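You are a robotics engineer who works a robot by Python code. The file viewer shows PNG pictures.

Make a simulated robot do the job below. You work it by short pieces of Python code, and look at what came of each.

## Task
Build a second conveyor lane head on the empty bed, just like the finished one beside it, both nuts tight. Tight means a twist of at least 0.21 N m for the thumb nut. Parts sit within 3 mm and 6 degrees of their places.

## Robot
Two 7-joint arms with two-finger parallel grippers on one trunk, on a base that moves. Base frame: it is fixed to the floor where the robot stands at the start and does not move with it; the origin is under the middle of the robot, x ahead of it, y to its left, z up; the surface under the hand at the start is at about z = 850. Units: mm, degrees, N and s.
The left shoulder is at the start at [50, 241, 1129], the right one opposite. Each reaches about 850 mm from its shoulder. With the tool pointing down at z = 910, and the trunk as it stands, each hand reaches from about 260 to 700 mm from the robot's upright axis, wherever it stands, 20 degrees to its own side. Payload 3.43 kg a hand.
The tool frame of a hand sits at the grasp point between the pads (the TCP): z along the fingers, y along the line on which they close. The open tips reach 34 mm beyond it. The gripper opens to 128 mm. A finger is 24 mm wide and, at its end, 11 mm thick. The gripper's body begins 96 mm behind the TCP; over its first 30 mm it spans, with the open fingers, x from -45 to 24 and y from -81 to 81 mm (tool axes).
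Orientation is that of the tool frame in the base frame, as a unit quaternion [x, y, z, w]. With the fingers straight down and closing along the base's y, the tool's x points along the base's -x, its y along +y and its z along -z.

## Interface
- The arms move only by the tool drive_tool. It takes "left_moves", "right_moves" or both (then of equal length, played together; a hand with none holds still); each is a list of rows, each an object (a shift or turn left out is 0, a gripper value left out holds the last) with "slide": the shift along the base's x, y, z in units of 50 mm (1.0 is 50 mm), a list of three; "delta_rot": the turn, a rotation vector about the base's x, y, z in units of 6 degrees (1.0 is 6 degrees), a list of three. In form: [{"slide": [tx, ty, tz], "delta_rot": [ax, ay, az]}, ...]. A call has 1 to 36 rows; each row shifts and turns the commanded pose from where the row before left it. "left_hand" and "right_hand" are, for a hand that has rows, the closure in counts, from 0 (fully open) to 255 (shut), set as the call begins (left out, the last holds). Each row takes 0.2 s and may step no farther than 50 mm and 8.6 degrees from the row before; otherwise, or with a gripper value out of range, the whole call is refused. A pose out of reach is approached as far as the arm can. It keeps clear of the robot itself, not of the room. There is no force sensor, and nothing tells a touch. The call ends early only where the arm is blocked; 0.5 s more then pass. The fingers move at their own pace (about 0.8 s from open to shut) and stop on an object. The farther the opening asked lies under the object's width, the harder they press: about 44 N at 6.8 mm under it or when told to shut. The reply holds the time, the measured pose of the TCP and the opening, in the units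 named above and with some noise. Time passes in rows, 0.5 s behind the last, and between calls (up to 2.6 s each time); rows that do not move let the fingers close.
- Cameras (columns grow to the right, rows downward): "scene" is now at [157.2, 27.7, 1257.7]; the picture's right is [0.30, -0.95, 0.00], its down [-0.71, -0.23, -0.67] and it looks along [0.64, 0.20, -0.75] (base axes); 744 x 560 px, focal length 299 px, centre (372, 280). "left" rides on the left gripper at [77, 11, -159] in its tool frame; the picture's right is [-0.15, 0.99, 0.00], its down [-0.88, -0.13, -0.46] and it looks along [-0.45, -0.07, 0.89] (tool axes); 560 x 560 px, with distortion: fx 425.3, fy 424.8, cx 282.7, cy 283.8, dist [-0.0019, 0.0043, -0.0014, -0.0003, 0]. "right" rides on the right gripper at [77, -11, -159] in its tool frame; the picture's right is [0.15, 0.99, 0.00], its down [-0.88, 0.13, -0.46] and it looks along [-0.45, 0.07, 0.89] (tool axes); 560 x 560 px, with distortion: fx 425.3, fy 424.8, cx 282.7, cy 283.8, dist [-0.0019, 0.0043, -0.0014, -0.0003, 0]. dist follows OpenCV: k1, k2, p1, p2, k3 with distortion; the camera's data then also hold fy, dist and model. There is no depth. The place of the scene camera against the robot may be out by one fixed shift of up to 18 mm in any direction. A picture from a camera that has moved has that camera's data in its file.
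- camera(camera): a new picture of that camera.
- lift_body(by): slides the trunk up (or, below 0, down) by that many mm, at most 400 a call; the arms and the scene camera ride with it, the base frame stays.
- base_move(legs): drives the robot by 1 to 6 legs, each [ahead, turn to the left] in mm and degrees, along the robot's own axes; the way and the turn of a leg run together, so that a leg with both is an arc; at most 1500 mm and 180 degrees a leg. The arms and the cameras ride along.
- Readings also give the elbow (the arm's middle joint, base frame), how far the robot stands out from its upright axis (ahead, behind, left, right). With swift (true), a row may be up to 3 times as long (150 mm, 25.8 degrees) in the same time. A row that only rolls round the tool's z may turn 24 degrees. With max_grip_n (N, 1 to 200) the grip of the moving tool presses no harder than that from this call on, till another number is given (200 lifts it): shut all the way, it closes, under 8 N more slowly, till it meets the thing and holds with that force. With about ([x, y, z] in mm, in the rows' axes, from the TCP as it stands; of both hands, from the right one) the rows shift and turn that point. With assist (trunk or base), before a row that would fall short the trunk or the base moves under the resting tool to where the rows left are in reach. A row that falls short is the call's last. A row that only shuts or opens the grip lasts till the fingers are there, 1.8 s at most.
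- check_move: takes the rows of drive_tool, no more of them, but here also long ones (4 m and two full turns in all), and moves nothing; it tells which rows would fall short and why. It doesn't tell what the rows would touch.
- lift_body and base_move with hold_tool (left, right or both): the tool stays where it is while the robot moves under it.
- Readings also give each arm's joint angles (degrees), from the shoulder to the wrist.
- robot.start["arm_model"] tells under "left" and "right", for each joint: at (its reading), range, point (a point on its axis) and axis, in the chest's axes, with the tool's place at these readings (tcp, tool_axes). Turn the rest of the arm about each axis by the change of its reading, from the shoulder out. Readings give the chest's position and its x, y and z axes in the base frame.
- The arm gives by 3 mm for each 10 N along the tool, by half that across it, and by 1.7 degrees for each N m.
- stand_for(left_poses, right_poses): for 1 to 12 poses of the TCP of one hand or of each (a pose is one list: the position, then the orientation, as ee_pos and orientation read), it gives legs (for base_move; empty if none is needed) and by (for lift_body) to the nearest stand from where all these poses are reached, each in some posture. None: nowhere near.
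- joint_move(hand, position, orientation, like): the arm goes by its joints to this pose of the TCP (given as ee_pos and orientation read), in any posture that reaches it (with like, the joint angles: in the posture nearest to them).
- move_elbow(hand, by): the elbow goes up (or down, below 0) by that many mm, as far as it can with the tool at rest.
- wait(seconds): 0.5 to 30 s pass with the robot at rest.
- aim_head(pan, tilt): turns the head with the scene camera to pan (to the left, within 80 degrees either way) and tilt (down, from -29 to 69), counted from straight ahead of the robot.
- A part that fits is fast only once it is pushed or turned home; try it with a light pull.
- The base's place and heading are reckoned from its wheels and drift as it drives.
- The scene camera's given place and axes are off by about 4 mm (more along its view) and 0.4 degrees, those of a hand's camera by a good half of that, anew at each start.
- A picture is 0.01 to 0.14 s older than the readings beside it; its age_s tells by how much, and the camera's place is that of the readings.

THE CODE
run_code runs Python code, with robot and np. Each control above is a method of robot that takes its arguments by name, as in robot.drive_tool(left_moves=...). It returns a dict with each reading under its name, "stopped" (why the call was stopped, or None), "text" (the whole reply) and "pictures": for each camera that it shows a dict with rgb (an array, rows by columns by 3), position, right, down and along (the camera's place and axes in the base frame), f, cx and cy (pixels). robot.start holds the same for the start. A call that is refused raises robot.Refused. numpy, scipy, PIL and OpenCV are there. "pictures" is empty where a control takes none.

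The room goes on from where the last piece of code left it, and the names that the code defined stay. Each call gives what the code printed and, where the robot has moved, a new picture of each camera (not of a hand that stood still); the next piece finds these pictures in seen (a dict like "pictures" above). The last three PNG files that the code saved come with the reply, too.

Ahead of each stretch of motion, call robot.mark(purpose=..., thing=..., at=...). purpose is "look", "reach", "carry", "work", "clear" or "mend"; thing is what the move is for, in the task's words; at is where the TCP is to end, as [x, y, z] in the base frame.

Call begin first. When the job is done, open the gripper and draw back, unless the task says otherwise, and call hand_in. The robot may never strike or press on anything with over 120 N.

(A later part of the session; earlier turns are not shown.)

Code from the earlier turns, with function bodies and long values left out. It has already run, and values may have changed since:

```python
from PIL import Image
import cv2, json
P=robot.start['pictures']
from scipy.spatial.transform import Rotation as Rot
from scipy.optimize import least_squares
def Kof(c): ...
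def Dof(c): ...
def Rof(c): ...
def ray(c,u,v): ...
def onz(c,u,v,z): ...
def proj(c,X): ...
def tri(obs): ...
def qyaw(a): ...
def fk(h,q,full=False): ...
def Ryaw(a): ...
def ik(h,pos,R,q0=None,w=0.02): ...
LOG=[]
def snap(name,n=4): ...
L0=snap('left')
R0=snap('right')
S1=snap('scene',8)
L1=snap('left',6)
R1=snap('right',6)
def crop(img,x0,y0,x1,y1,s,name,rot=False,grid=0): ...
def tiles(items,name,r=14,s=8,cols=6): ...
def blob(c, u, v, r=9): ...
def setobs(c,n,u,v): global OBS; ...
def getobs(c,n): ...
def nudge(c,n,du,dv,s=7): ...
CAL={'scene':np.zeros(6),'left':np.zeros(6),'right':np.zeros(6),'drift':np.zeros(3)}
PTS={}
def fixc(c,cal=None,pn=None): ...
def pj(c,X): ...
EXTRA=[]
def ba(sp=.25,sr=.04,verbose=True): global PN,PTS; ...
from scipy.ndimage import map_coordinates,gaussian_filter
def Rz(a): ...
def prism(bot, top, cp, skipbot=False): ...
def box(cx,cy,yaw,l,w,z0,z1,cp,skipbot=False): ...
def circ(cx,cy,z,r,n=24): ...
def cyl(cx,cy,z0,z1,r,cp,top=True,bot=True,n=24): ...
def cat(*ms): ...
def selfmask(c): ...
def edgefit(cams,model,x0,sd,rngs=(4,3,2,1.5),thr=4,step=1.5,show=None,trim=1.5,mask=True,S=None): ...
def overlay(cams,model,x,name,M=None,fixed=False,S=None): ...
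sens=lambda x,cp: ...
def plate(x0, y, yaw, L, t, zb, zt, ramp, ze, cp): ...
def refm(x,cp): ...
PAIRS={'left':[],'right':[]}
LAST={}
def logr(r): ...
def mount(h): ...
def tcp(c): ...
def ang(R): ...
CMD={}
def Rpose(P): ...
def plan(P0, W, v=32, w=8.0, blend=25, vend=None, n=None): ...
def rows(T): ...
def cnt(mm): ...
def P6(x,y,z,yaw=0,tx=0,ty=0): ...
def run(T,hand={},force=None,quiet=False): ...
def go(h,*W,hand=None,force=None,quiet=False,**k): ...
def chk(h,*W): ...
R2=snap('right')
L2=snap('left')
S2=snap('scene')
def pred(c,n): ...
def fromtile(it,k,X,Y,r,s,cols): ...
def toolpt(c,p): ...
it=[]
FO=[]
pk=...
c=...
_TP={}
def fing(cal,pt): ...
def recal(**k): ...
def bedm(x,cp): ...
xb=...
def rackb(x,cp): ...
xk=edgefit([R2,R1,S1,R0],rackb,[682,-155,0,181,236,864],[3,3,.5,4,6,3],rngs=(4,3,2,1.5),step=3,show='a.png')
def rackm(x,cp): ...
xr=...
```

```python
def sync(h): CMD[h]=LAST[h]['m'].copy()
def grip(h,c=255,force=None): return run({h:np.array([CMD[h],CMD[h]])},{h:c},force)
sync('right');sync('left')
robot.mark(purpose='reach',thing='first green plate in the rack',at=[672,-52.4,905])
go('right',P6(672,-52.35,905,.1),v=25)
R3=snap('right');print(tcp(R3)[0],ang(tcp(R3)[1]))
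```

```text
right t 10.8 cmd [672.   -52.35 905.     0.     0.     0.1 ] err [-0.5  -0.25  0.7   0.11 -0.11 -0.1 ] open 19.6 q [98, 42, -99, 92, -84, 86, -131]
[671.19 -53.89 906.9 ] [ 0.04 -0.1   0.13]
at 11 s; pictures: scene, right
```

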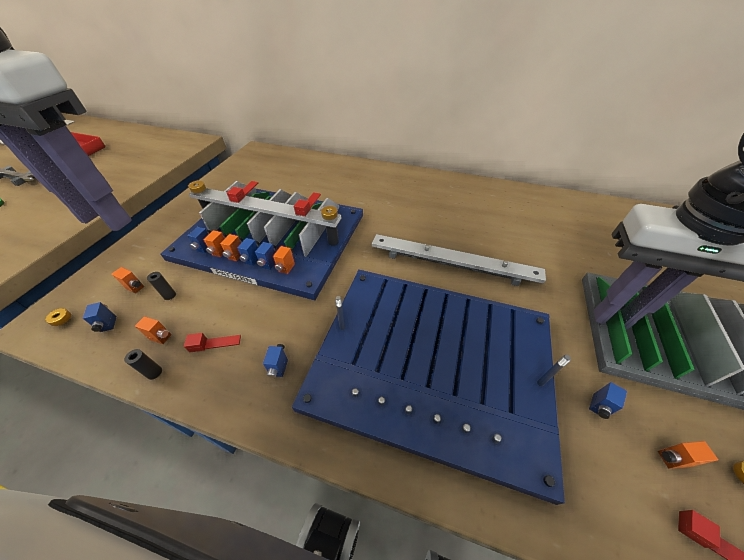

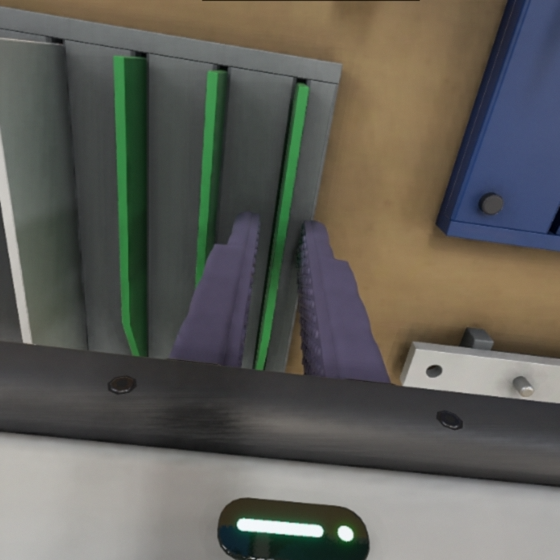

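```python
for h in PAIRS:
    for t,M in PAIRS[h]: print(h,t,np.degrees(Rot.from_matrix(M@mount(h)[1].T).as_rotvec()))
rp=LAST['r']['pictures']['right'];print(rp['position'],R3['position'],seen['right']['position'],rp['age_s'])
print(LAST['r']['text'])
def shift(a,b,box_):
    x0,y0,x1,y1=box_;f=lambda c:cv2.cvtColor(c['rgb'],cv2.COLOR_RGB2GRAY)[y0:y1,x0:x1].astype(np.float32)
    W=np.eye(2,3,dtype=np.float32);cv2.findTransformECC(f(a),f(b),W,cv2.MOTION_TRANSLATION);return W[:,2]
print(shift(rp,R3,(100,20,360,180)),shift(seen['right'],R3,(100,20,360,180)))
c=snap('right');print(c['position'],shift(c,R3,(100,20,360,180)))
print(edgefit([R3],rackm,xr,[3,3,.001,.001,.001,.001,.001,.001,.001,.001,.5],rngs=(4,3,2,1.5),step=3,show='b.png'))
```

```text
left [ -0.43  -4.12 176.94] [-0.   -0.04 -0.01]
left [  0.46  -4.23 176.41] [0.   0.04 0.01]
right [ -0.65  -2.64 177.66] [ 0.08 -0.08 -0.12]
right [  1.67  -2.84 175.53] [-0.08  0.08  0.12]
Traceback (most recent call last):
  File "code23", line 4, in <module>
    rp=LAST['r']['pictures']['right'];print(rp['position'],R3['position'],seen['right']['position'],rp['age_s'])
       ~~~~~~~~~~~~~~~~~~~~~^^^^^^^^^
KeyError: 'right'
at 11 s; pictures: none, as the robot has not moved
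```

```python
print(LAST['r']['text']);print(LAST['r']['pictures'].keys())
print(seen['right']['position'],R3['position'])
print(edgefit([R3],rackm,xr,[3,3,.001,.001,.001,.001,.001,.001,.001,.001,.5],rngs=(4,3,2,1.5),step=3,show='b.png'))
print(edgefit([R2],rackm,xr,[3,3,.001,.001,.001,.001,.001,.001,.001,.001,.5],rngs=(4,3,2,1.5),step=3))
print(tcp(R2)[0],tcp(L2)[0])
it=[(R3,*pred(R3,n),n) for n in('sBR','hR','qR')]
tiles(it,'a.png',r=18,s=8,cols=3)
```

```text
time_s: 10.8
left_ee_pos: [518.0, 631.1, 1041.1]
left_orientation: [0.0, 1.0, -0.001, 0.001]
left_opening: 40.2
left_joint angles: [141.5, 84.1, -116.9, 105.1, 101.7, -112.1, 22.1]
left_elbow: [252.0, 714.3, 1161.2]
right_ee_pos: [671.5, -52.6, 905.7]
right_orientation: [0.0, 1.0, 0.001, 0.001]
right_opening: 19.6
right_joint angles: [98.5, 42.4, -99.2, 91.9, -83.9, 86.3, -131.1]
right_elbow: [462.8, -264.8, 1157.8]
right joints allow a turn about the tool's z of: [300.0, -40.0]
trunk travel left (down, up): [-300.0, 101.0]
robot x, y, heading: [168.7, 170.7, 0.3]
stands out: [550.0, 280.0, 606.0, 502.0]
chest position: [167.3, 169.1, 1126.4]
chest axes: [[1.0, 0.0035, 0.0002], [-0.0035, 1.0, 0.0], [-0.0002, 0.0, 1.0]]
head pan, tilt: [17.6, 48.2]
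dict_keys([])
[ 593.6  -66.  1065.1] [ 593.6  -66.  1065.1]
[601.15 -54.08  34.   162.18 866.23 894.02 915.31   3.83  46.87   1.53  -0.04]
[602.31 -52.39  34.   162.18 866.23 894.02 915.31   3.83  46.87   1.53   0.09]
[672.58 -52.86 962.96] [ 517.86  630.45 1040.67]
at 11 s; pictures: b.png, a.png
```

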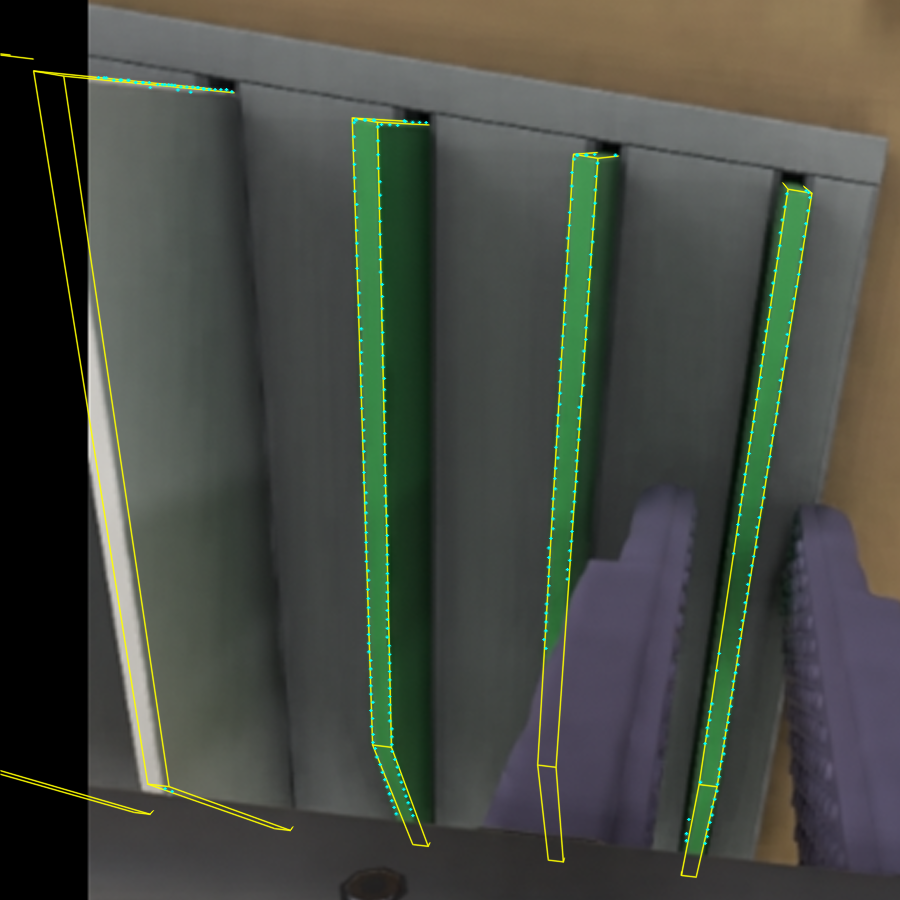

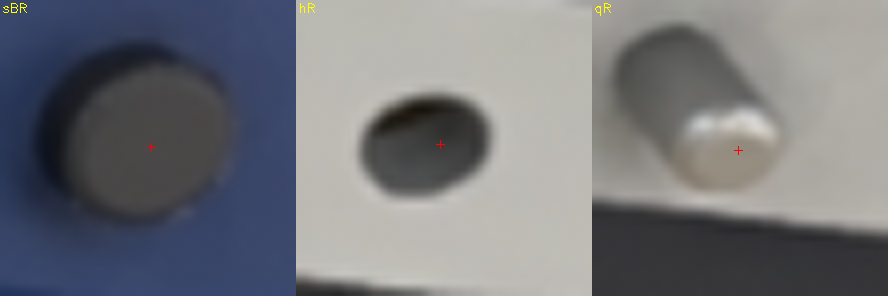

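```python
L3=snap('left');S3=snap('scene')
def shift(a,b,box_):
    x0,y0,x1,y1=box_;f=lambda c:cv2.cvtColor(c['rgb'],cv2.COLOR_RGB2GRAY)[y0:y1,x0:x1].astype(np.float32)
    W=np.eye(2,3,dtype=np.float32);_,W=cv2.findTransformECC(f(a),f(b),W,cv2.MOTION_TRANSLATION);return W[:,2]
def dpose(a,b): return b['position']-a['position'],np.degrees(Rot.from_matrix(Rof(b)@Rof(a).T).as_rotvec())
print(dpose(L2,L3),shift(L2,L3,(60,10,440,200)))
print(dpose(S1,S2),shift(S1,S2,(290,270,570,500)))
print(dpose(S2,S3),shift(S2,S3,(290,270,570,500)))
print(dpose(P['left'],L0),dpose(P['right'],R0))
for a,b in((L2,L3),):print(pred(b,'sp1')-pred(a,'sp1'))
print(pred(S2,'p3')-pred(S1,'p3'),pred(S3,'p3')-pred(S2,'p3'))
```

```text
(array([-0.2, -0.1,  0.5]), array([-0.02, -0.05,  0.02])) [0.67 0.08]
(array([ 0.2, -0.4,  1.4]), array([ 0.02,  0.01, -0.02])) [-0.16  0.45]
(array([-0.3,  0.1, -4. ]), array([-0.  , -0.02,  0.  ])) [ 0.43 -1.42]
(array([0., 0., 0.]), array([0., 0., 0.])) (array([0., 0., 0.]), array([0., 0., 0.]))
[ 0.21 -0.28]
[-0.04  0.44] [ 0.62 -1.17]
at 11 s; pictures: none, as the robot has not moved
```

```python
def addpair(h,c):
    Rc=Rof(c);PAIRS[h].append((Rc.T@(LAST[h]['p']-c['position']),Rc.T@LAST[h]['R']))
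def look(h,n=3):
    c=snap(h,n);c['stand']=1;c['cmd']=CMD[h].copy();c['open']=LAST[h]['o'];c['read']=np.r_[LAST[h]['p'],ang(LAST[h]['R'])]
    return c
addpair('right',R3);addpair('left',L3)
def run(T,hand={},force=None,quiet=False,**kw):
    N=max(len(t) for t in T.values())-1
    for h,t in T.items():
        rr=rows(t);rr+=[dict(slide=[0,0,0],delta_rot=[0,0,0])]*(N-len(rr));kw[h+'_moves']=rr
        if hand.get(h) is not None: kw[h+'_hand']=hand[h]
    if force: kw['max_grip_n']=force
    for i in range(0,N,36):
        r=robot.drive_tool(**{k:(v[i:i+36] if k.endswith('moves') else v) for k,v in kw.items()});logr(r)
        if r['stopped']: print('STOPPED',r['stopped'],r['text']);break
    for h in('left','right'):
        c=robot.camera(camera=h)['pictures'][h];c['name']=h;addpair(h,c)
        if h not in T: continue
        CMD[h]=T[h][-1].copy();p,R=tcp(c)
        m=[]
        for p_,R_ in((p,R),(LAST[h]['p'],LAST[h]['R'])):
            a=ang(R_);a[2]+=360*np.round((CMD[h][5]-a[2])/360);m.append(np.r_[p_,a])
        LAST[h]['m']=np.mean(m,0)
        if not quiet: print(h,'t',r['time_s'],'cmd',CMD[h],'\n   err cam',m[0]-CMD[h],'read',m[1]-CMD[h],'open',LAST[h]['o'],'q',np.round(LAST[h]['q']).astype(int).tolist())
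    LAST['r']=r;return r
robot.mark(purpose='reach',thing='first green plate in the rack',at=[672,-52.4,905])
grip('right',255)
R4=look('right')
crop(R4,180,40,380,380,3,'a.png',grid=20)
```

```text
right t 11.5 cmd [672.   -52.35 905.     0.     0.     0.1 ] 
   err cam [ 0.04  0.4   0.54 -0.15 -0.05  0.04] read [-0.4  -0.15  0.5  -0.23 -0.12  0.13] open 2.6 q [98, 42, -99, 92, -84, 86, -131]
at 12 s; pictures: scene, right, a.png
```

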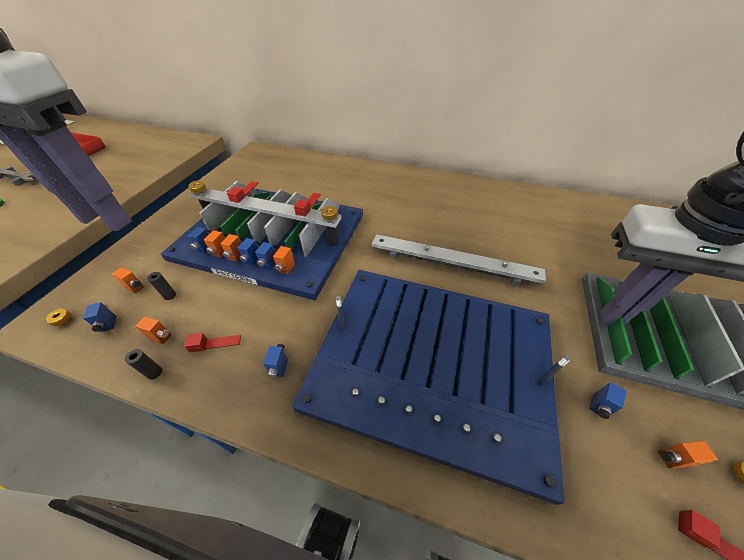

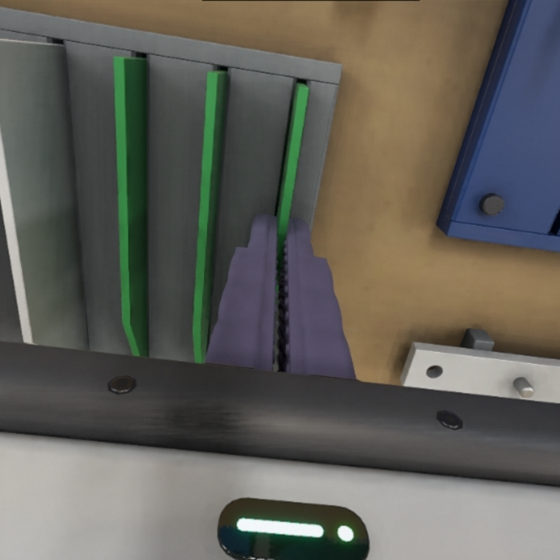

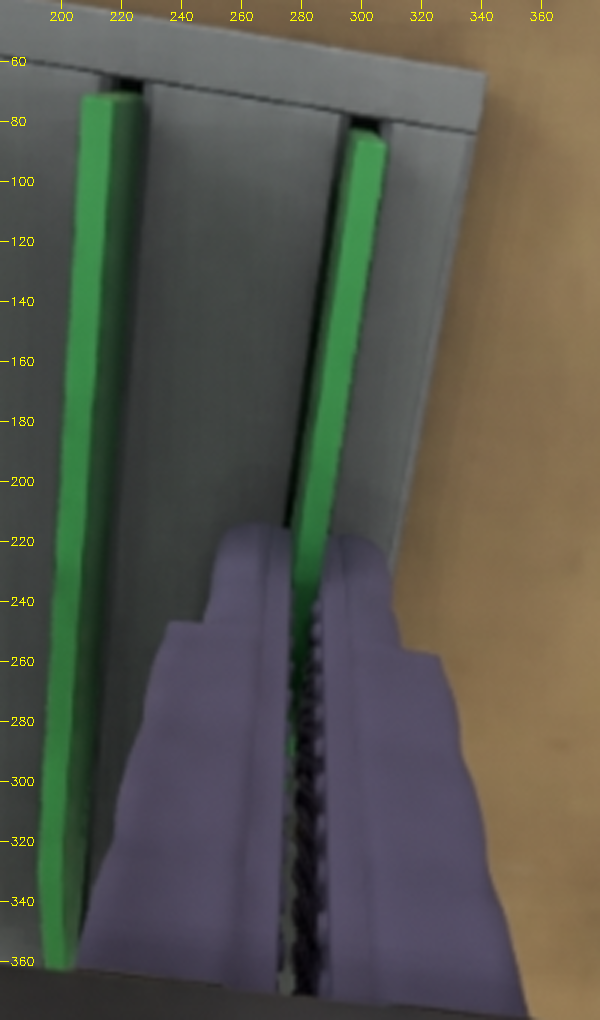

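```python
SY=[184.65+(3-k)*34.04 for k in range(7)]
robot.mark(purpose='carry',thing='green plate to the second slot',at=[560.3,SY[1],905])
go('right',P6(672,-52.35,955,.1),P6(650,60,968,.05),P6(560.3,SY[1],962,0),P6(560.3,SY[1],927,0),v=36,blend=22)
R5=look('right');S5=snap('scene')
crop(R5,180,20,400,380,3,'a.png',grid=20)
crop(S5,300,230,480,420,6,'b.png',grid=20)
```

```text
right t 14.5 cmd [560.3  252.73 927.     0.     0.     0.  ] 
   err cam [-2.3  -1.19 -0.4  -0.16 -0.11  0.17] read [-2.7  -2.23 -0.1  -0.23 -0.12  0.23] open 2.6 q [101, -1, -95, 87, -79, 85, -93]
at 15 s; pictures: scene, right, a.png, b.png
```

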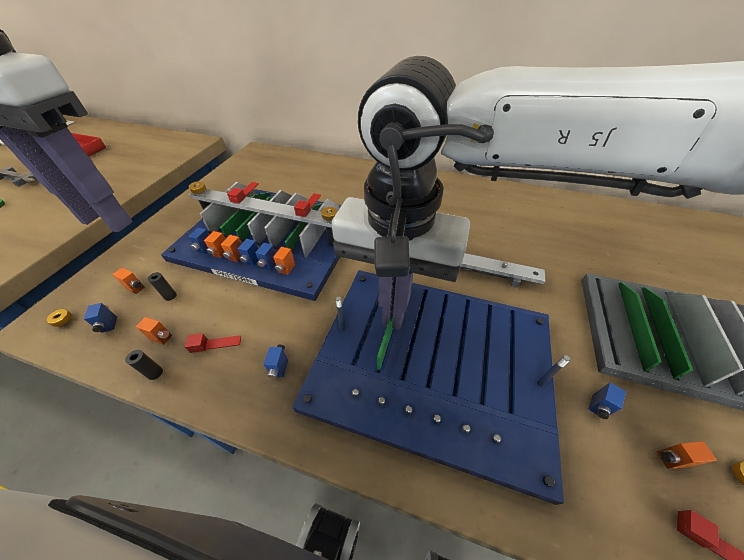

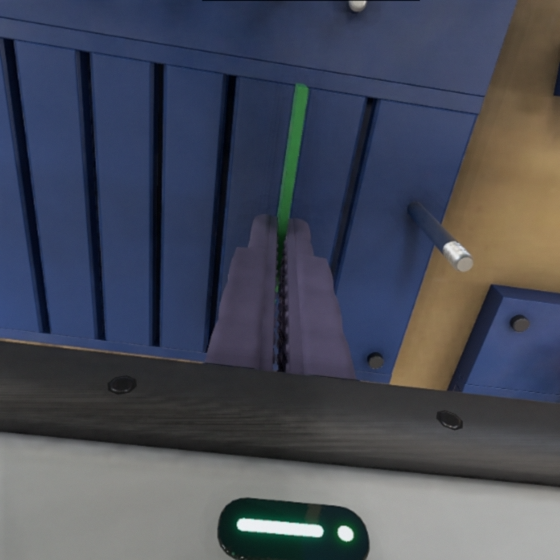

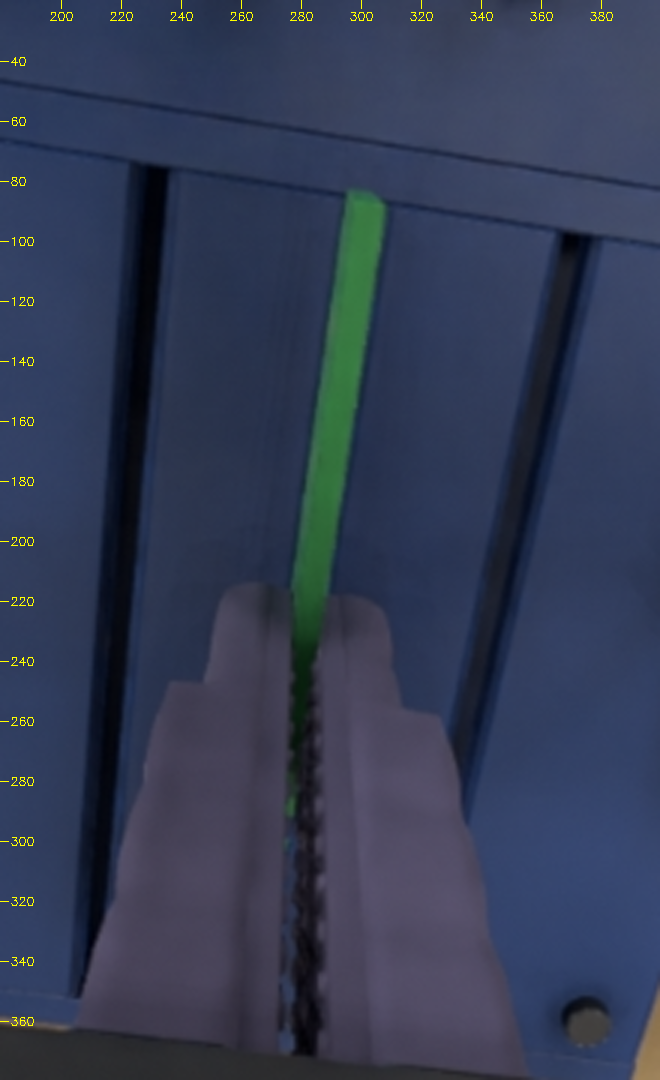

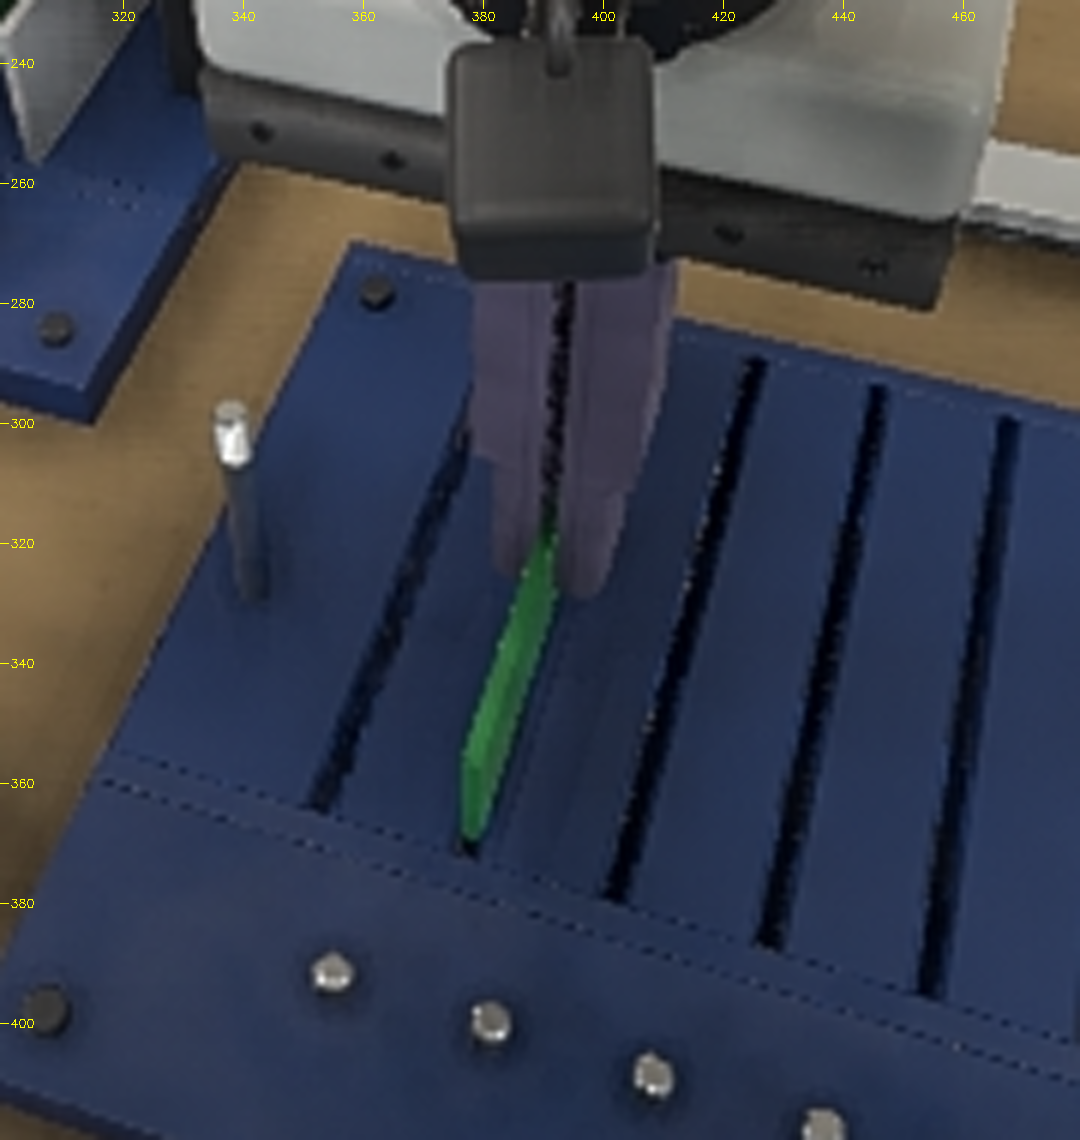

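```python
def rect(c,x0,x1,y0,y1,z,s=6,fixed=False):
    # top view: x up, y to the left
    c=c if fixed else fixc(c)
    xs=np.arange(x1,x0,-1/s);ys=np.arange(y1,y0,-1/s);Y,X=np.meshgrid(ys,xs)
    uv=pj(c,np.c_[X.ravel(),Y.ravel(),np.full(X.size,z)]).astype(np.float32)
    return cv2.remap(c['rgb'],uv[:,0].reshape(X.shape),uv[:,1].reshape(X.shape),cv2.INTER_CUBIC)
def rectsave(c,x0,x1,y0,y1,z,name,s=6,gain=1,g=10,fixed=False):
    a=np.ascontiguousarray(np.clip(rect(c,x0,x1,y0,y1,z,s,fixed)*float(gain),0,255).astype(np.uint8))
    for x in range(int(x0//g+1)*g,int(x1),g):
        Y=int((x1-x)*s);cv2.line(a,(0,Y),(8,Y),(255,255,0));cv2.putText(a,str(x),(10,Y+4),0,.4,(255,255,0))
    for y in range(int(y0//g+1)*g,int(y1),g):
        X=int((y1-y)*s);cv2.line(a,(X,0),(X,8),(255,255,0));cv2.putText(a,str(y),(X-12,20),0,.4,(255,255,0))
    Image.fromarray(a).save(name)
rectsave(R5,470,665,105,345,866,'a.png',gain=1.6)
crop(np.clip(R5['rgb']*1.8,0,255).astype(np.uint8),60,35,250,110,8,'b.png',grid=10)
```

```text
at 15 s; pictures: a.png, b.png
```

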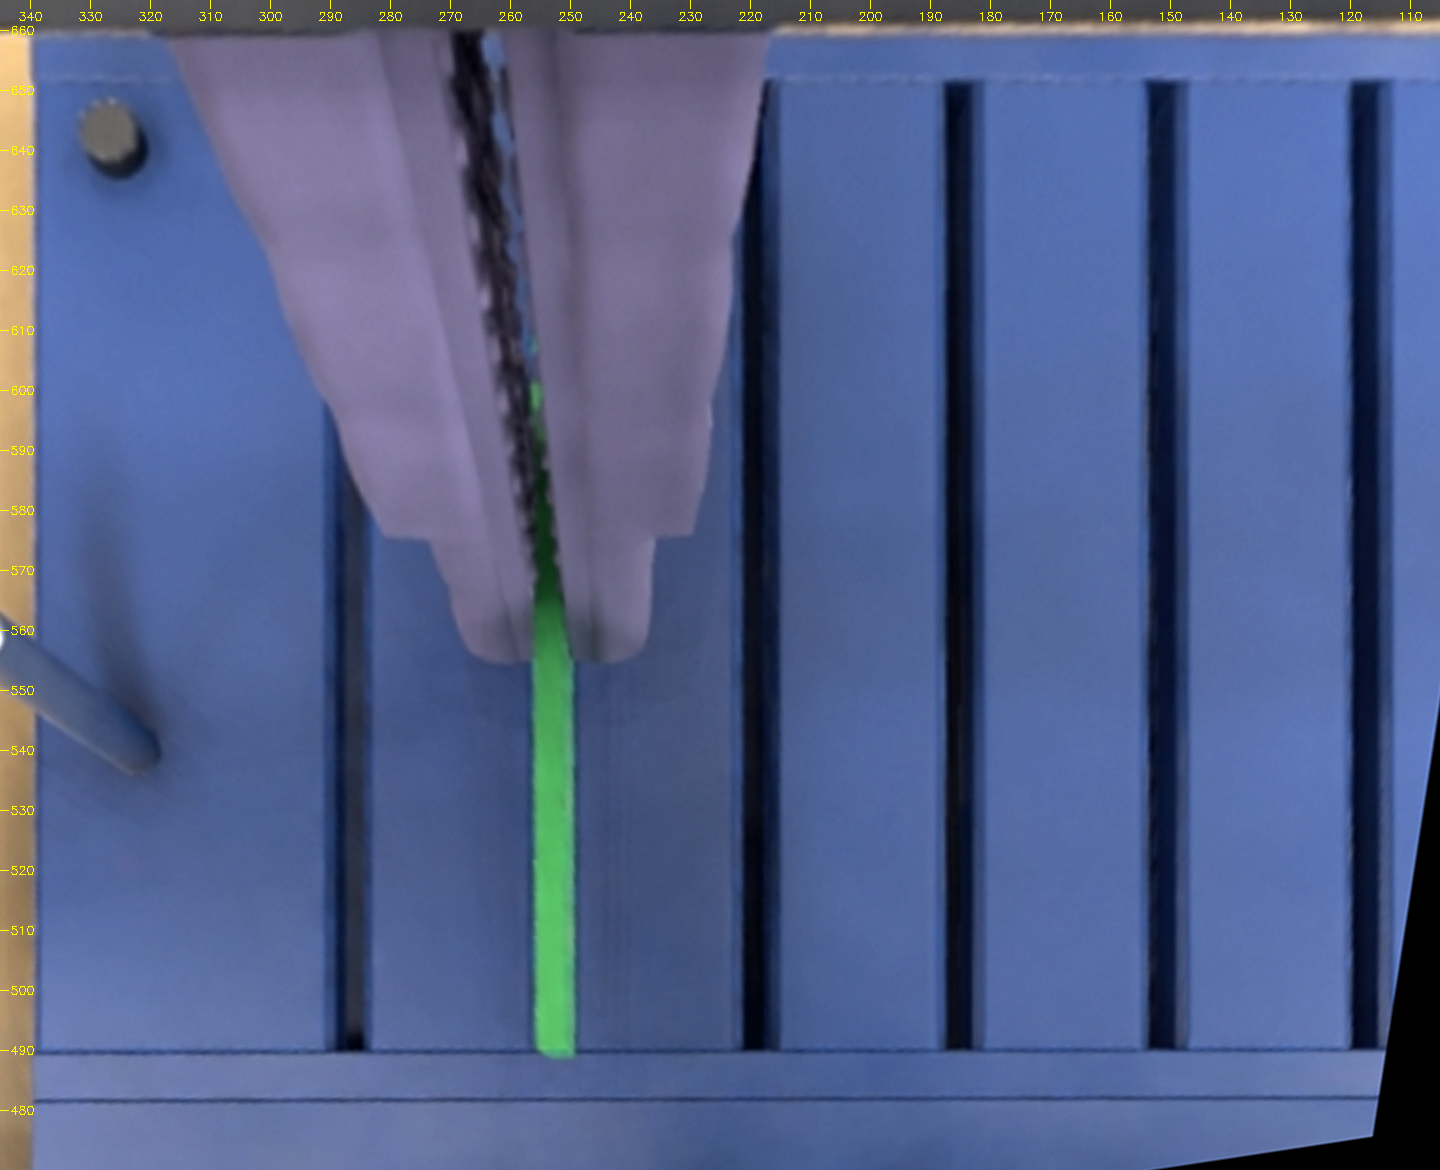

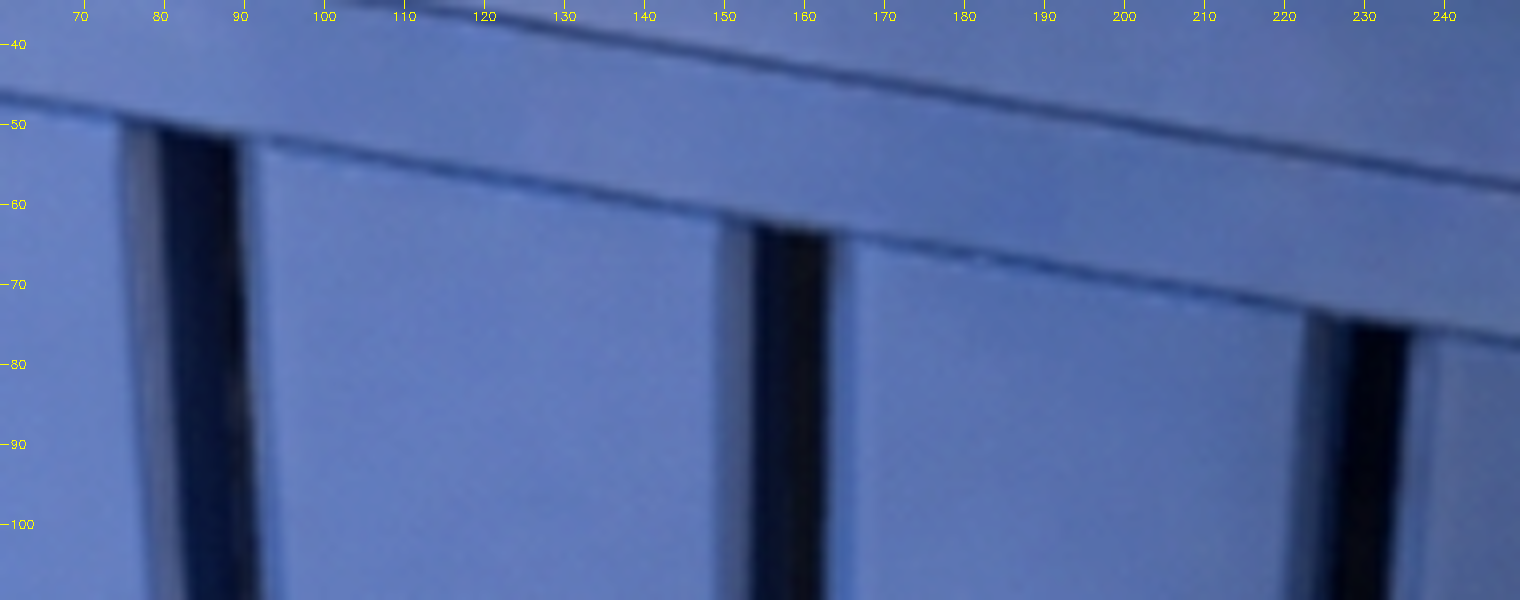

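```python
def match(c,im,m,E,V,K,rg,thr=4,step=3,trim=2):
    a=pj(c,E[:,0]);b=pj(c,E[:,1]);I=[];T=[]
    dep=((E-c['position'])@c['_R'][:,2]).min(1)
    for i in range(len(E)):
        L=np.linalg.norm(a[i]-b[i])
        if not V[i] or L<.2 or L>3000 or dep[i]<40:continue
        ts=[.5] if L<7 else np.linspace(trim/L,1-trim/L,max(2,min(50,int(L/step))))
        I+=[i]*len(ts);T+=list(ts)
    I=np.array(I,int);T=np.array(T)[:,None];p=pj(c,E[I,0]*(1-T)+E[I,1]*T);d=(b-a)[I];d/=np.linalg.norm(d,axis=1)[:,None];n=np.c_[-d[:,1],d[:,0]]
    H,W=im.shape[:2];ok=(p[:,0]>3)&(p[:,0]<W-4)&(p[:,1]>4)&(p[:,1]<H-4)
    if m is not None: ok&=~m[np.clip(p[:,1].round().astype(int),0,H-1),np.clip(p[:,0].round().astype(int),0,W-1)]
    s=np.arange(-rg-1.75,rg+1.76,.25);q=p[:,None]+s[None,:,None]*n[:,None]
    pr=np.stack([map_coordinates(im[...,k],[q[...,1],q[...,0]],order=1,mode='nearest') for k in range(3)],-1)
    g=np.linalg.norm(pr[:,8:-4]-pr[:,4:-8],axis=-1);gl=(np.minimum(pr[:,12:].sum(-1),pr[:,:-12].sum(-1))-pr[:,6:-6].sum(-1))*.6
    g=np.where(np.array(K)[I][:,None]==1,gl,g);ss=s[6:-6]
    k=g.argmax(1);ok&=(k>0)&(k<len(ss)-1)&(g.max(1)>thr);k=np.clip(k,1,len(ss)-2);ar=np.arange(len(k))
    den=g[ar,k-1]-2*g[ar,k]+g[ar,k+1];off=ss[k]+.25*np.clip(.5*(g[ar,k-1]-g[ar,k+1])/np.where(den<0,den,-1),-1,1)
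    return I[ok],T[ok],(p+off[:,None]*n)[ok],n[ok]
BX,BY,BZ=534.5,184.65,866.
SLOT0,SLOT1=489.6,651.7
FILLED=set()
def bedE(cp=None):
    E=[];K=[]
    def add(a,b,k=0,n=1):
        a=np.array(a,float);b=np.array(b,float)
        for i in range(n):E.append((a+(b-a)*i/n,a+(b-a)*(i+1)/n));K.append(k)
    for k in range(7):
        if k in FILLED:continue
        for s in(-1,1):add([SLOT0,SY[k]+s*2.35,BZ-1.3],[SLOT1,SY[k]+s*2.35,BZ-1.3],0,2)
    ys=[BY+155]+SY+[BY-155]
    for a,b in zip(ys[:-1],ys[1:]):
        for x in(SLOT0,SLOT0-8):add([x,a-5,BZ],[x,b+5,BZ],1)
    for s in(-1,1):add([414.4,BY+s*155.1,BZ],[659.6,BY+s*155.1,BZ],0,3)
    for x in(414.4,659.6):add([x,BY-155,BZ],[x,BY+155,BZ],0,3)
    return np.array(E),K
def locate(c,E,K,sd=(1.5,1.5,1,.12,.12,.15),show=None,rngs=(5,3,2,1.5),extra_mask=None,pts=None):
    # returns the picture with its true pose, and the true TCP pose
    c0=fixc(c,pn=np.zeros(6));p0,R0_=tcp(c);im=gaussian_filter(c['rgb'].astype(float),(.5,.5,0));m=selfmask(c)
    if extra_mask is not None:m=m|extra_mask
    def cam(x):
        D=Rot.from_rotvec(np.radians(x[3:])).as_matrix();o=dict(c0);o['position']=D@(c0['position']-p0)+p0+x[:3];o['_R']=D@c0['_R'];o['right'],o['down'],o['along']=o['_R'].T;return o
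    x=np.zeros(6);V=[True]*len(E)
    for rg in rngs:
        I,T,t,n=match(cam(x),im,m,E,V,K,rg);X=E[I,0]*(1-T)+E[I,1]*T
        def f(x):
            e=((pj(cam(x),X)-t)*n).sum(1)/.4;r=[np.sign(e)*np.sqrt(np.log1p(e*e))*.4,x/np.array(sd)]
            if pts is not None:r.append(((pj(cam(x),pts[0])-pts[1])/.4).ravel())
            return np.concatenate(r)
        s=least_squares(f,x);x=s.x
    o=cam(x);e=((pj(o,X)-t)*n).sum(1)
    a=ang(Rot.from_rotvec(np.radians(x[3:])).as_matrix()@R0_)
    if 'cmd' in c:a[2]+=360*np.round((c['cmd'][5]-a[2])/360)
    o['tcp']=np.r_[p0+x[:3],a];o['fixed']=True
    print('locate',c['id'],'d',x,'+-',np.sqrt(np.diag(np.linalg.inv(s.jac.T@s.jac))),'n',len(e),'med %.2f'%np.median(np.abs(e)),'tcp',o['tcp'])
    if show:
        a_=cv2.resize(np.clip(c['rgb'][:430]*1.3,0,255).astype(np.uint8),None,fx=2,fy=2,interpolation=cv2.INTER_CUBIC)
        for u,v,ee in zip(t[:,0],t[:,1],e):cv2.circle(a_,(int((2*u+.5)*16),int((2*v+.5)*16)),20,(0,255,0) if abs(ee)<.5 else (255,0,0),-1,cv2.LINE_AA,4)
        Image.fromarray(a_).save(show)
    return o
_fixc=fixc
def fixc(c,cal=None,pn=None): return c if c.get('fixed') else _fixc(c,cal,pn)
E,K=bedE();o5=locate(R5,E,K,show='a.png')
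# held plate, in the same picture
def platem(x,cp):
    E,V=plate(x[0],x[1],x[2],160,3.85,x[3]-x[4],x[3],47,x[3]-x[4]+13,cp)
    return E,[v and (a[0]<x[0]+1 or b[0]<x[0]+1) and max(a[2],b[2])>x[3]-1 for v,(a,b) in zip(V,E)]
f4=fixc(R4);t4=tcp(R4)[0]
x=edgefit([R4],platem,[602.3,-52.4,.1,894,40],[3,3,.5,.01,.01],show='b.png');print(x,x[:2]-t4[:2],894-t4[2])
x=edgefit([o5],platem,[o5['tcp'][0]-70,o5['tcp'][1],.1,o5['tcp'][2]-11.5,40],[3,3,.5,.01,.01],show='c.png');print(x,x[:2]-o5['tcp'][:2])
```

```text
locate 13 d [-0.25 -0.29  0.31  0.1   0.   -0.09] +- [0.08 0.09 0.12 0.06 0.07 0.02] n 1076 med 0.21 tcp [557.75 251.25 926.91  -0.06  -0.11   0.09]
[601.33 -52.65   0.25 894.    40.  ] [-70.61  -0.44] -11.618438995552992
[487.2  250.88   0.21 915.41  40.  ] [-70.56  -0.37]
at 15 s; pictures: a.png, b.png, c.png
```

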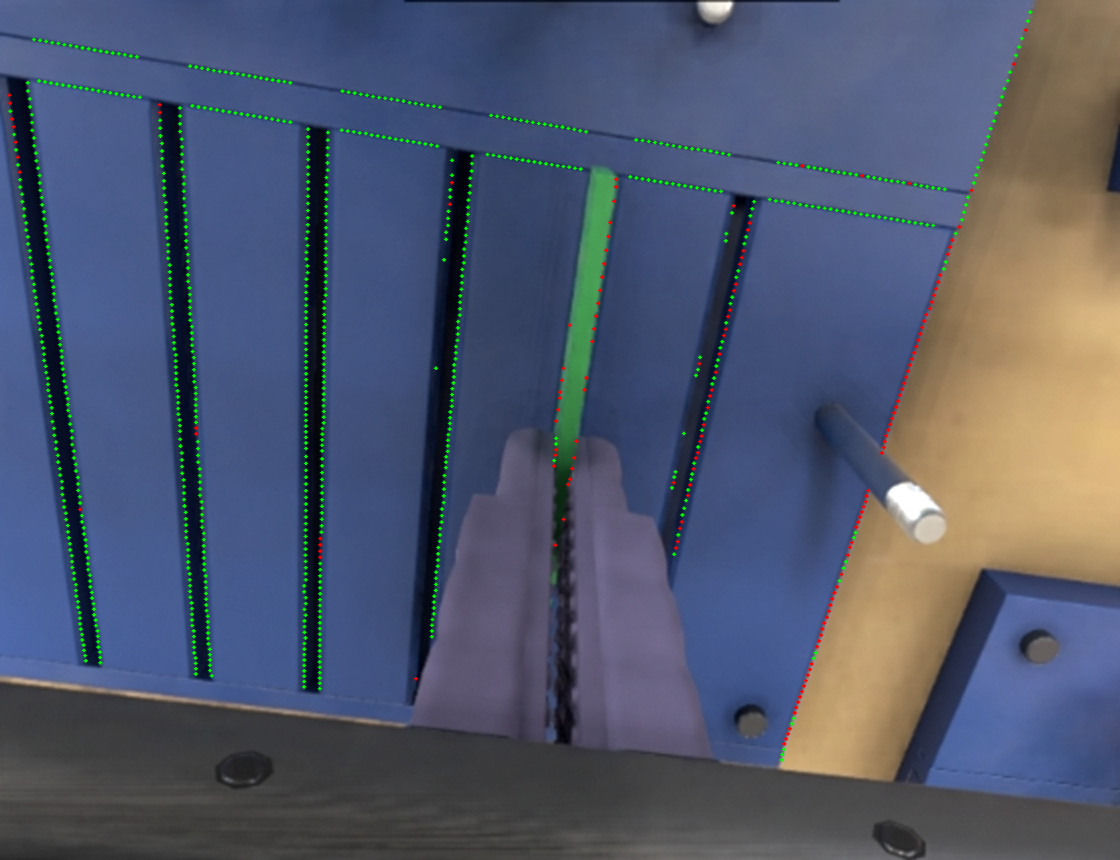

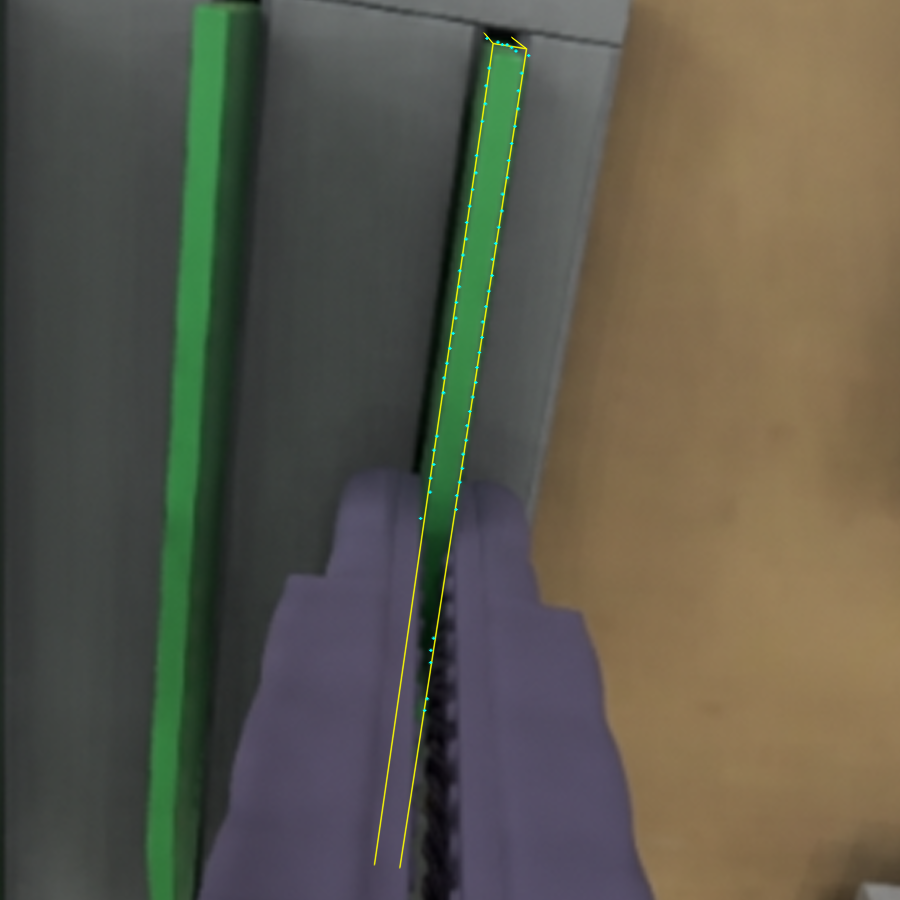

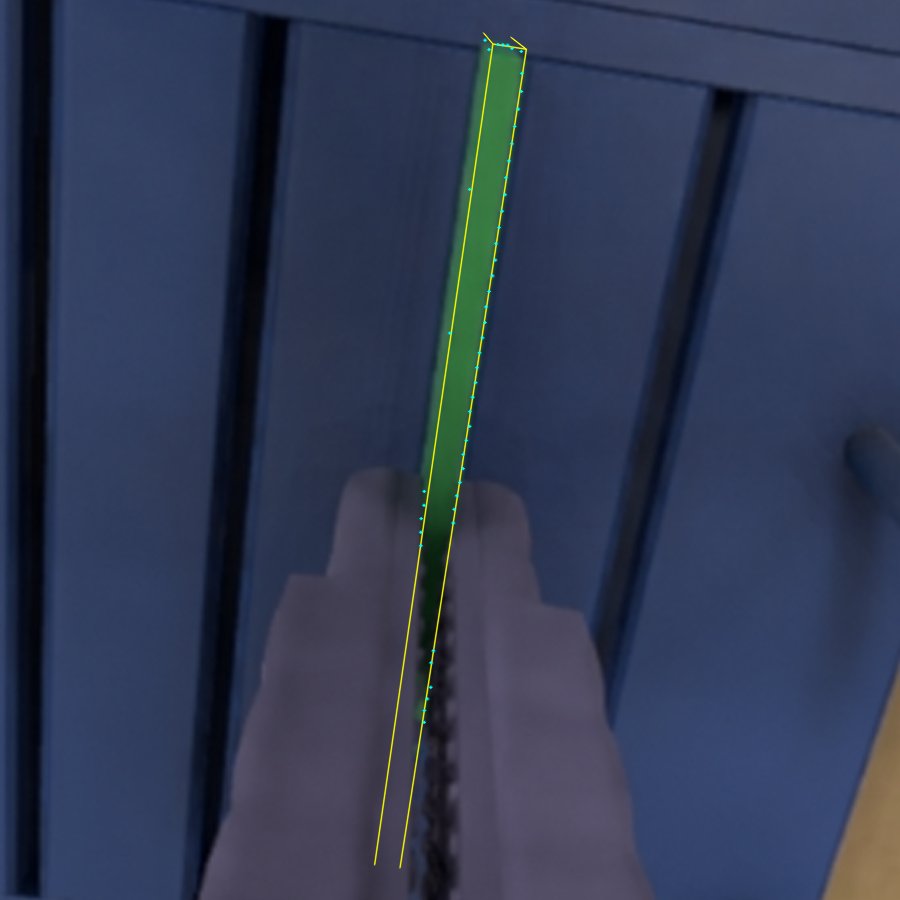

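```python
robot.mark(purpose='carry',thing='green plate into the second slot',at=[561.2,SY[1],905])
b=CMD['right']+[3.4,1.55,0,.06,.11,-.19]
go('right',b+[0,0,-3,0,0,0],b+[0,0,-16,0,0,0],v=6,blend=1.5)
R6=look('right');FILLED={1};E,K=bedE();o6=locate(R6,E,K)
x=edgefit([o6],platem,[o6['tcp'][0]-70.5,o6['tcp'][1],.1,o6['tcp'][2]-11.5,40],[3,3,.5,.01,.01]);print(x,x[:2]-o6['tcp'][:2])
crop(R6,220,40,380,240,5,'a.png',grid=20)
```

```text
right t 15.7 cmd [563.7  254.28 911.     0.06   0.11  -0.19] 
   err cam [-1.03 -2.08  4.44 -0.28 -0.96 -0.23] read [-0.3  -0.88  4.2  -0.29 -1.03 -0.15] open 2.6 q [100, -2, -97, 86, -80, 84, -93]
locate 15 d [ 0.36  0.96 -1.11  0.18  0.05 -0.03] +- [0.07 0.08 0.12 0.06 0.07 0.02] n 1024 med 0.21 tcp [563.03 253.15 914.33  -0.04  -0.8   -0.45]
[492.36 253.15  -0.28 902.83  40.  ] [-70.67  -0.  ]
at 16 s; pictures: scene, right, a.png
```

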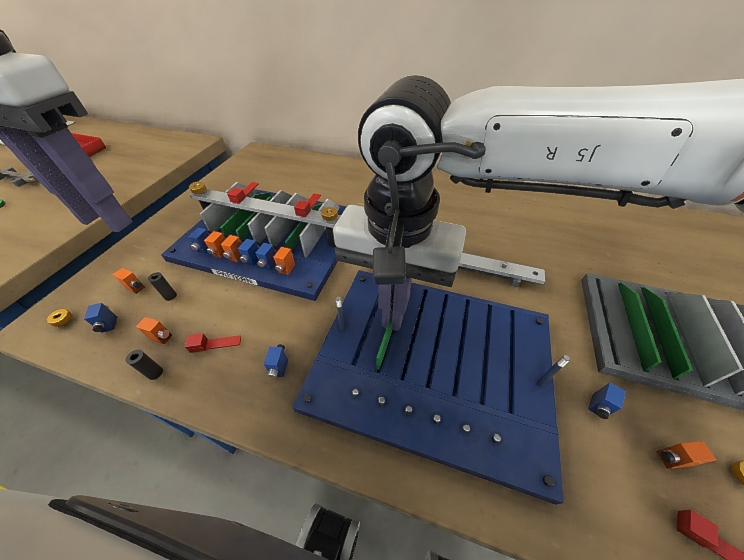

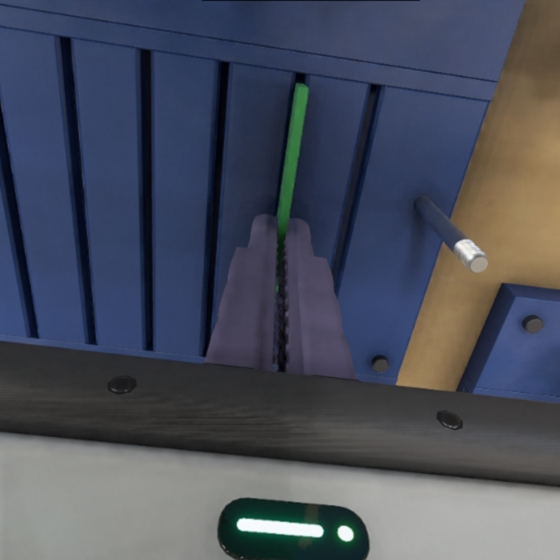

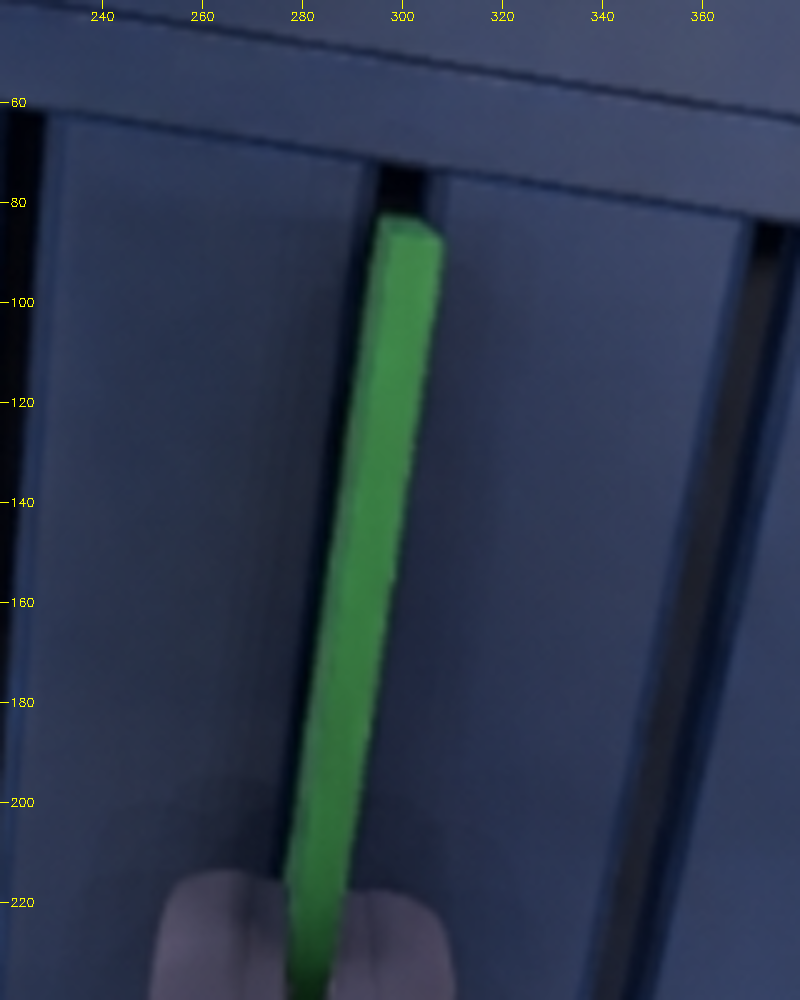

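```python
robot.mark(purpose='mend',thing='green plate into the second slot',at=[561,SY[1],915])
b=CMD['right'].copy()
go('right',b+[-1.8,-.2,4.5,0,0,.2],v=4)
R7=look('right');o7=locate(R7,E,K)
x=edgefit([o7],platem,[o7['tcp'][0]-70.5,o7['tcp'][1],.1,o7['tcp'][2]-11.5,40],[3,3,.5,.01,.01]);print(x,x[:2]-o7['tcp'][:2])
crop(R7,220,40,380,240,5,'a.png',grid=20)
```

```text
right t 16.7 cmd [561.9  254.08 915.5    0.06   0.11   0.01] 
   err cam [ 0.3  -1.91 -0.94 -0.22 -0.17 -0.45] read [ 0.5  -1.28 -0.3  -0.29 -0.22 -0.35] open 2.6 q [100, -1, -96, 86, -80, 84, -93]
locate 16 d [-0.96  0.38  0.81  0.07 -0.02  0.05] +- [0.07 0.08 0.12 0.06 0.07 0.02] n 1030 med 0.20 tcp [561.24 252.55 915.37  -0.09  -0.07  -0.4 ]
[490.43 252.4   -0.26 903.87  40.  ] [-70.81  -0.15]
at 17 s; pictures: scene, a.png
```

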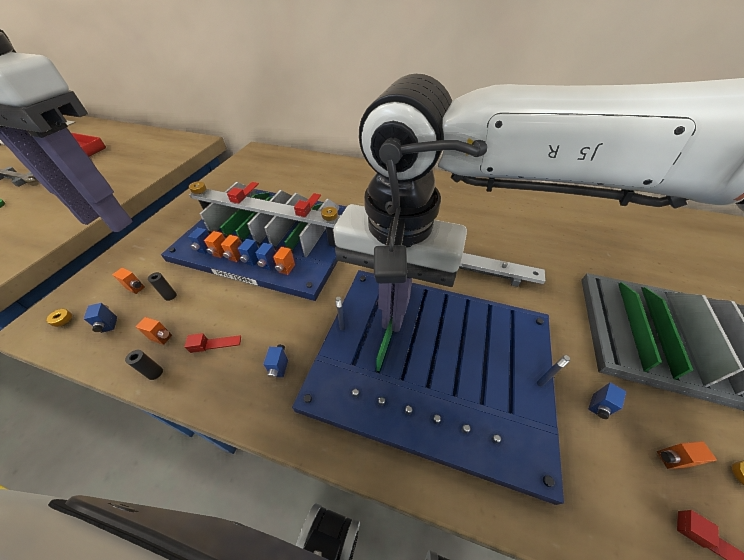

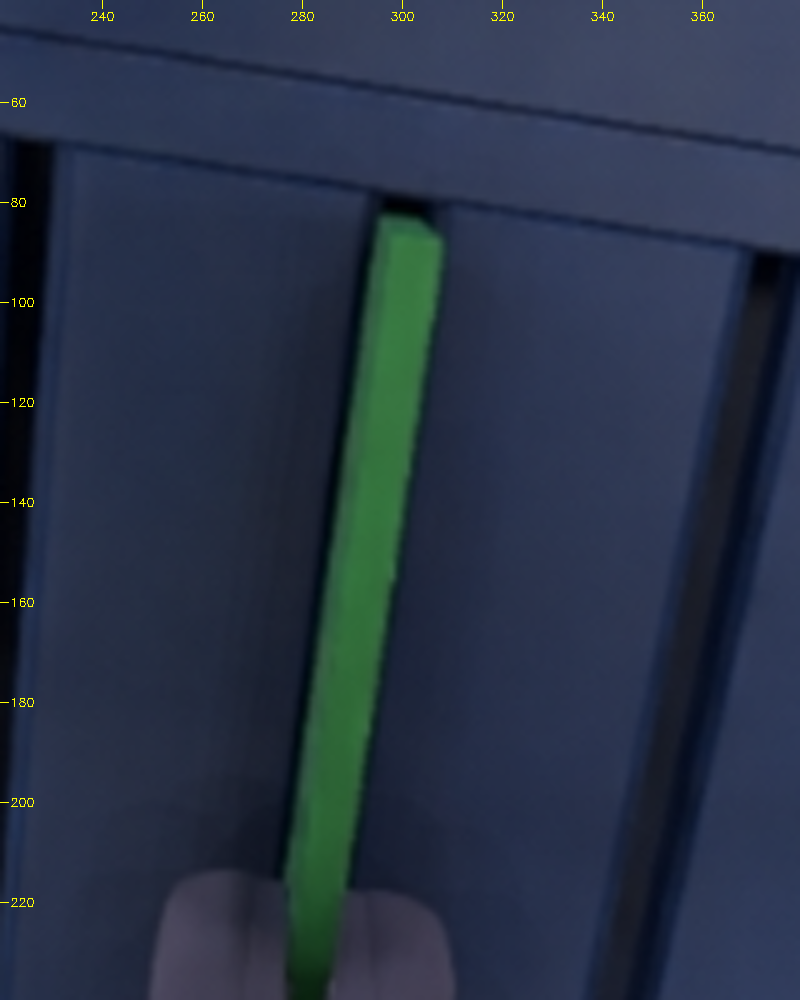

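```python
robot.mark(purpose='carry',thing='green plate into the second slot',at=[561.2,SY[1],905])
b=CMD['right'].copy()
go('right',b+[-.3,.3,-11.5,0,0,.25],v=5)
R8=look('right');o8=locate(R8,E,K)
x=edgefit([o8],platem,[o8['tcp'][0]-70.5,o8['tcp'][1],.1,o8['tcp'][2]-11.5,40],[3,3,.5,.01,.01]);print(x,x[:2]-o8['tcp'][:2])
crop(R8,220,40,380,240,5,'a.png',grid=20)
```

```text
right t 17.7 cmd [561.6  254.38 904.     0.06   0.11   0.26] 
   err cam [-0.19 -0.06  2.15 -0.15 -0.2  -0.08] read [-0.5   0.72  2.4  -0.17 -0.22 -0.15] open 2.6 q [99, -2, -97, 86, -81, 84, -93]
locate 17 d [-0.35 -0.88 -0.32  0.13 -0.04 -0.11] +- [0.06 0.07 0.09 0.06 0.07 0.02] n 992 med 0.20 tcp [561.05 253.44 905.83   0.03  -0.13   0.07]
[490.25 252.67   0.1  894.33  40.  ] [-70.8   -0.76]
at 18 s; pictures: scene, right, a.png
```

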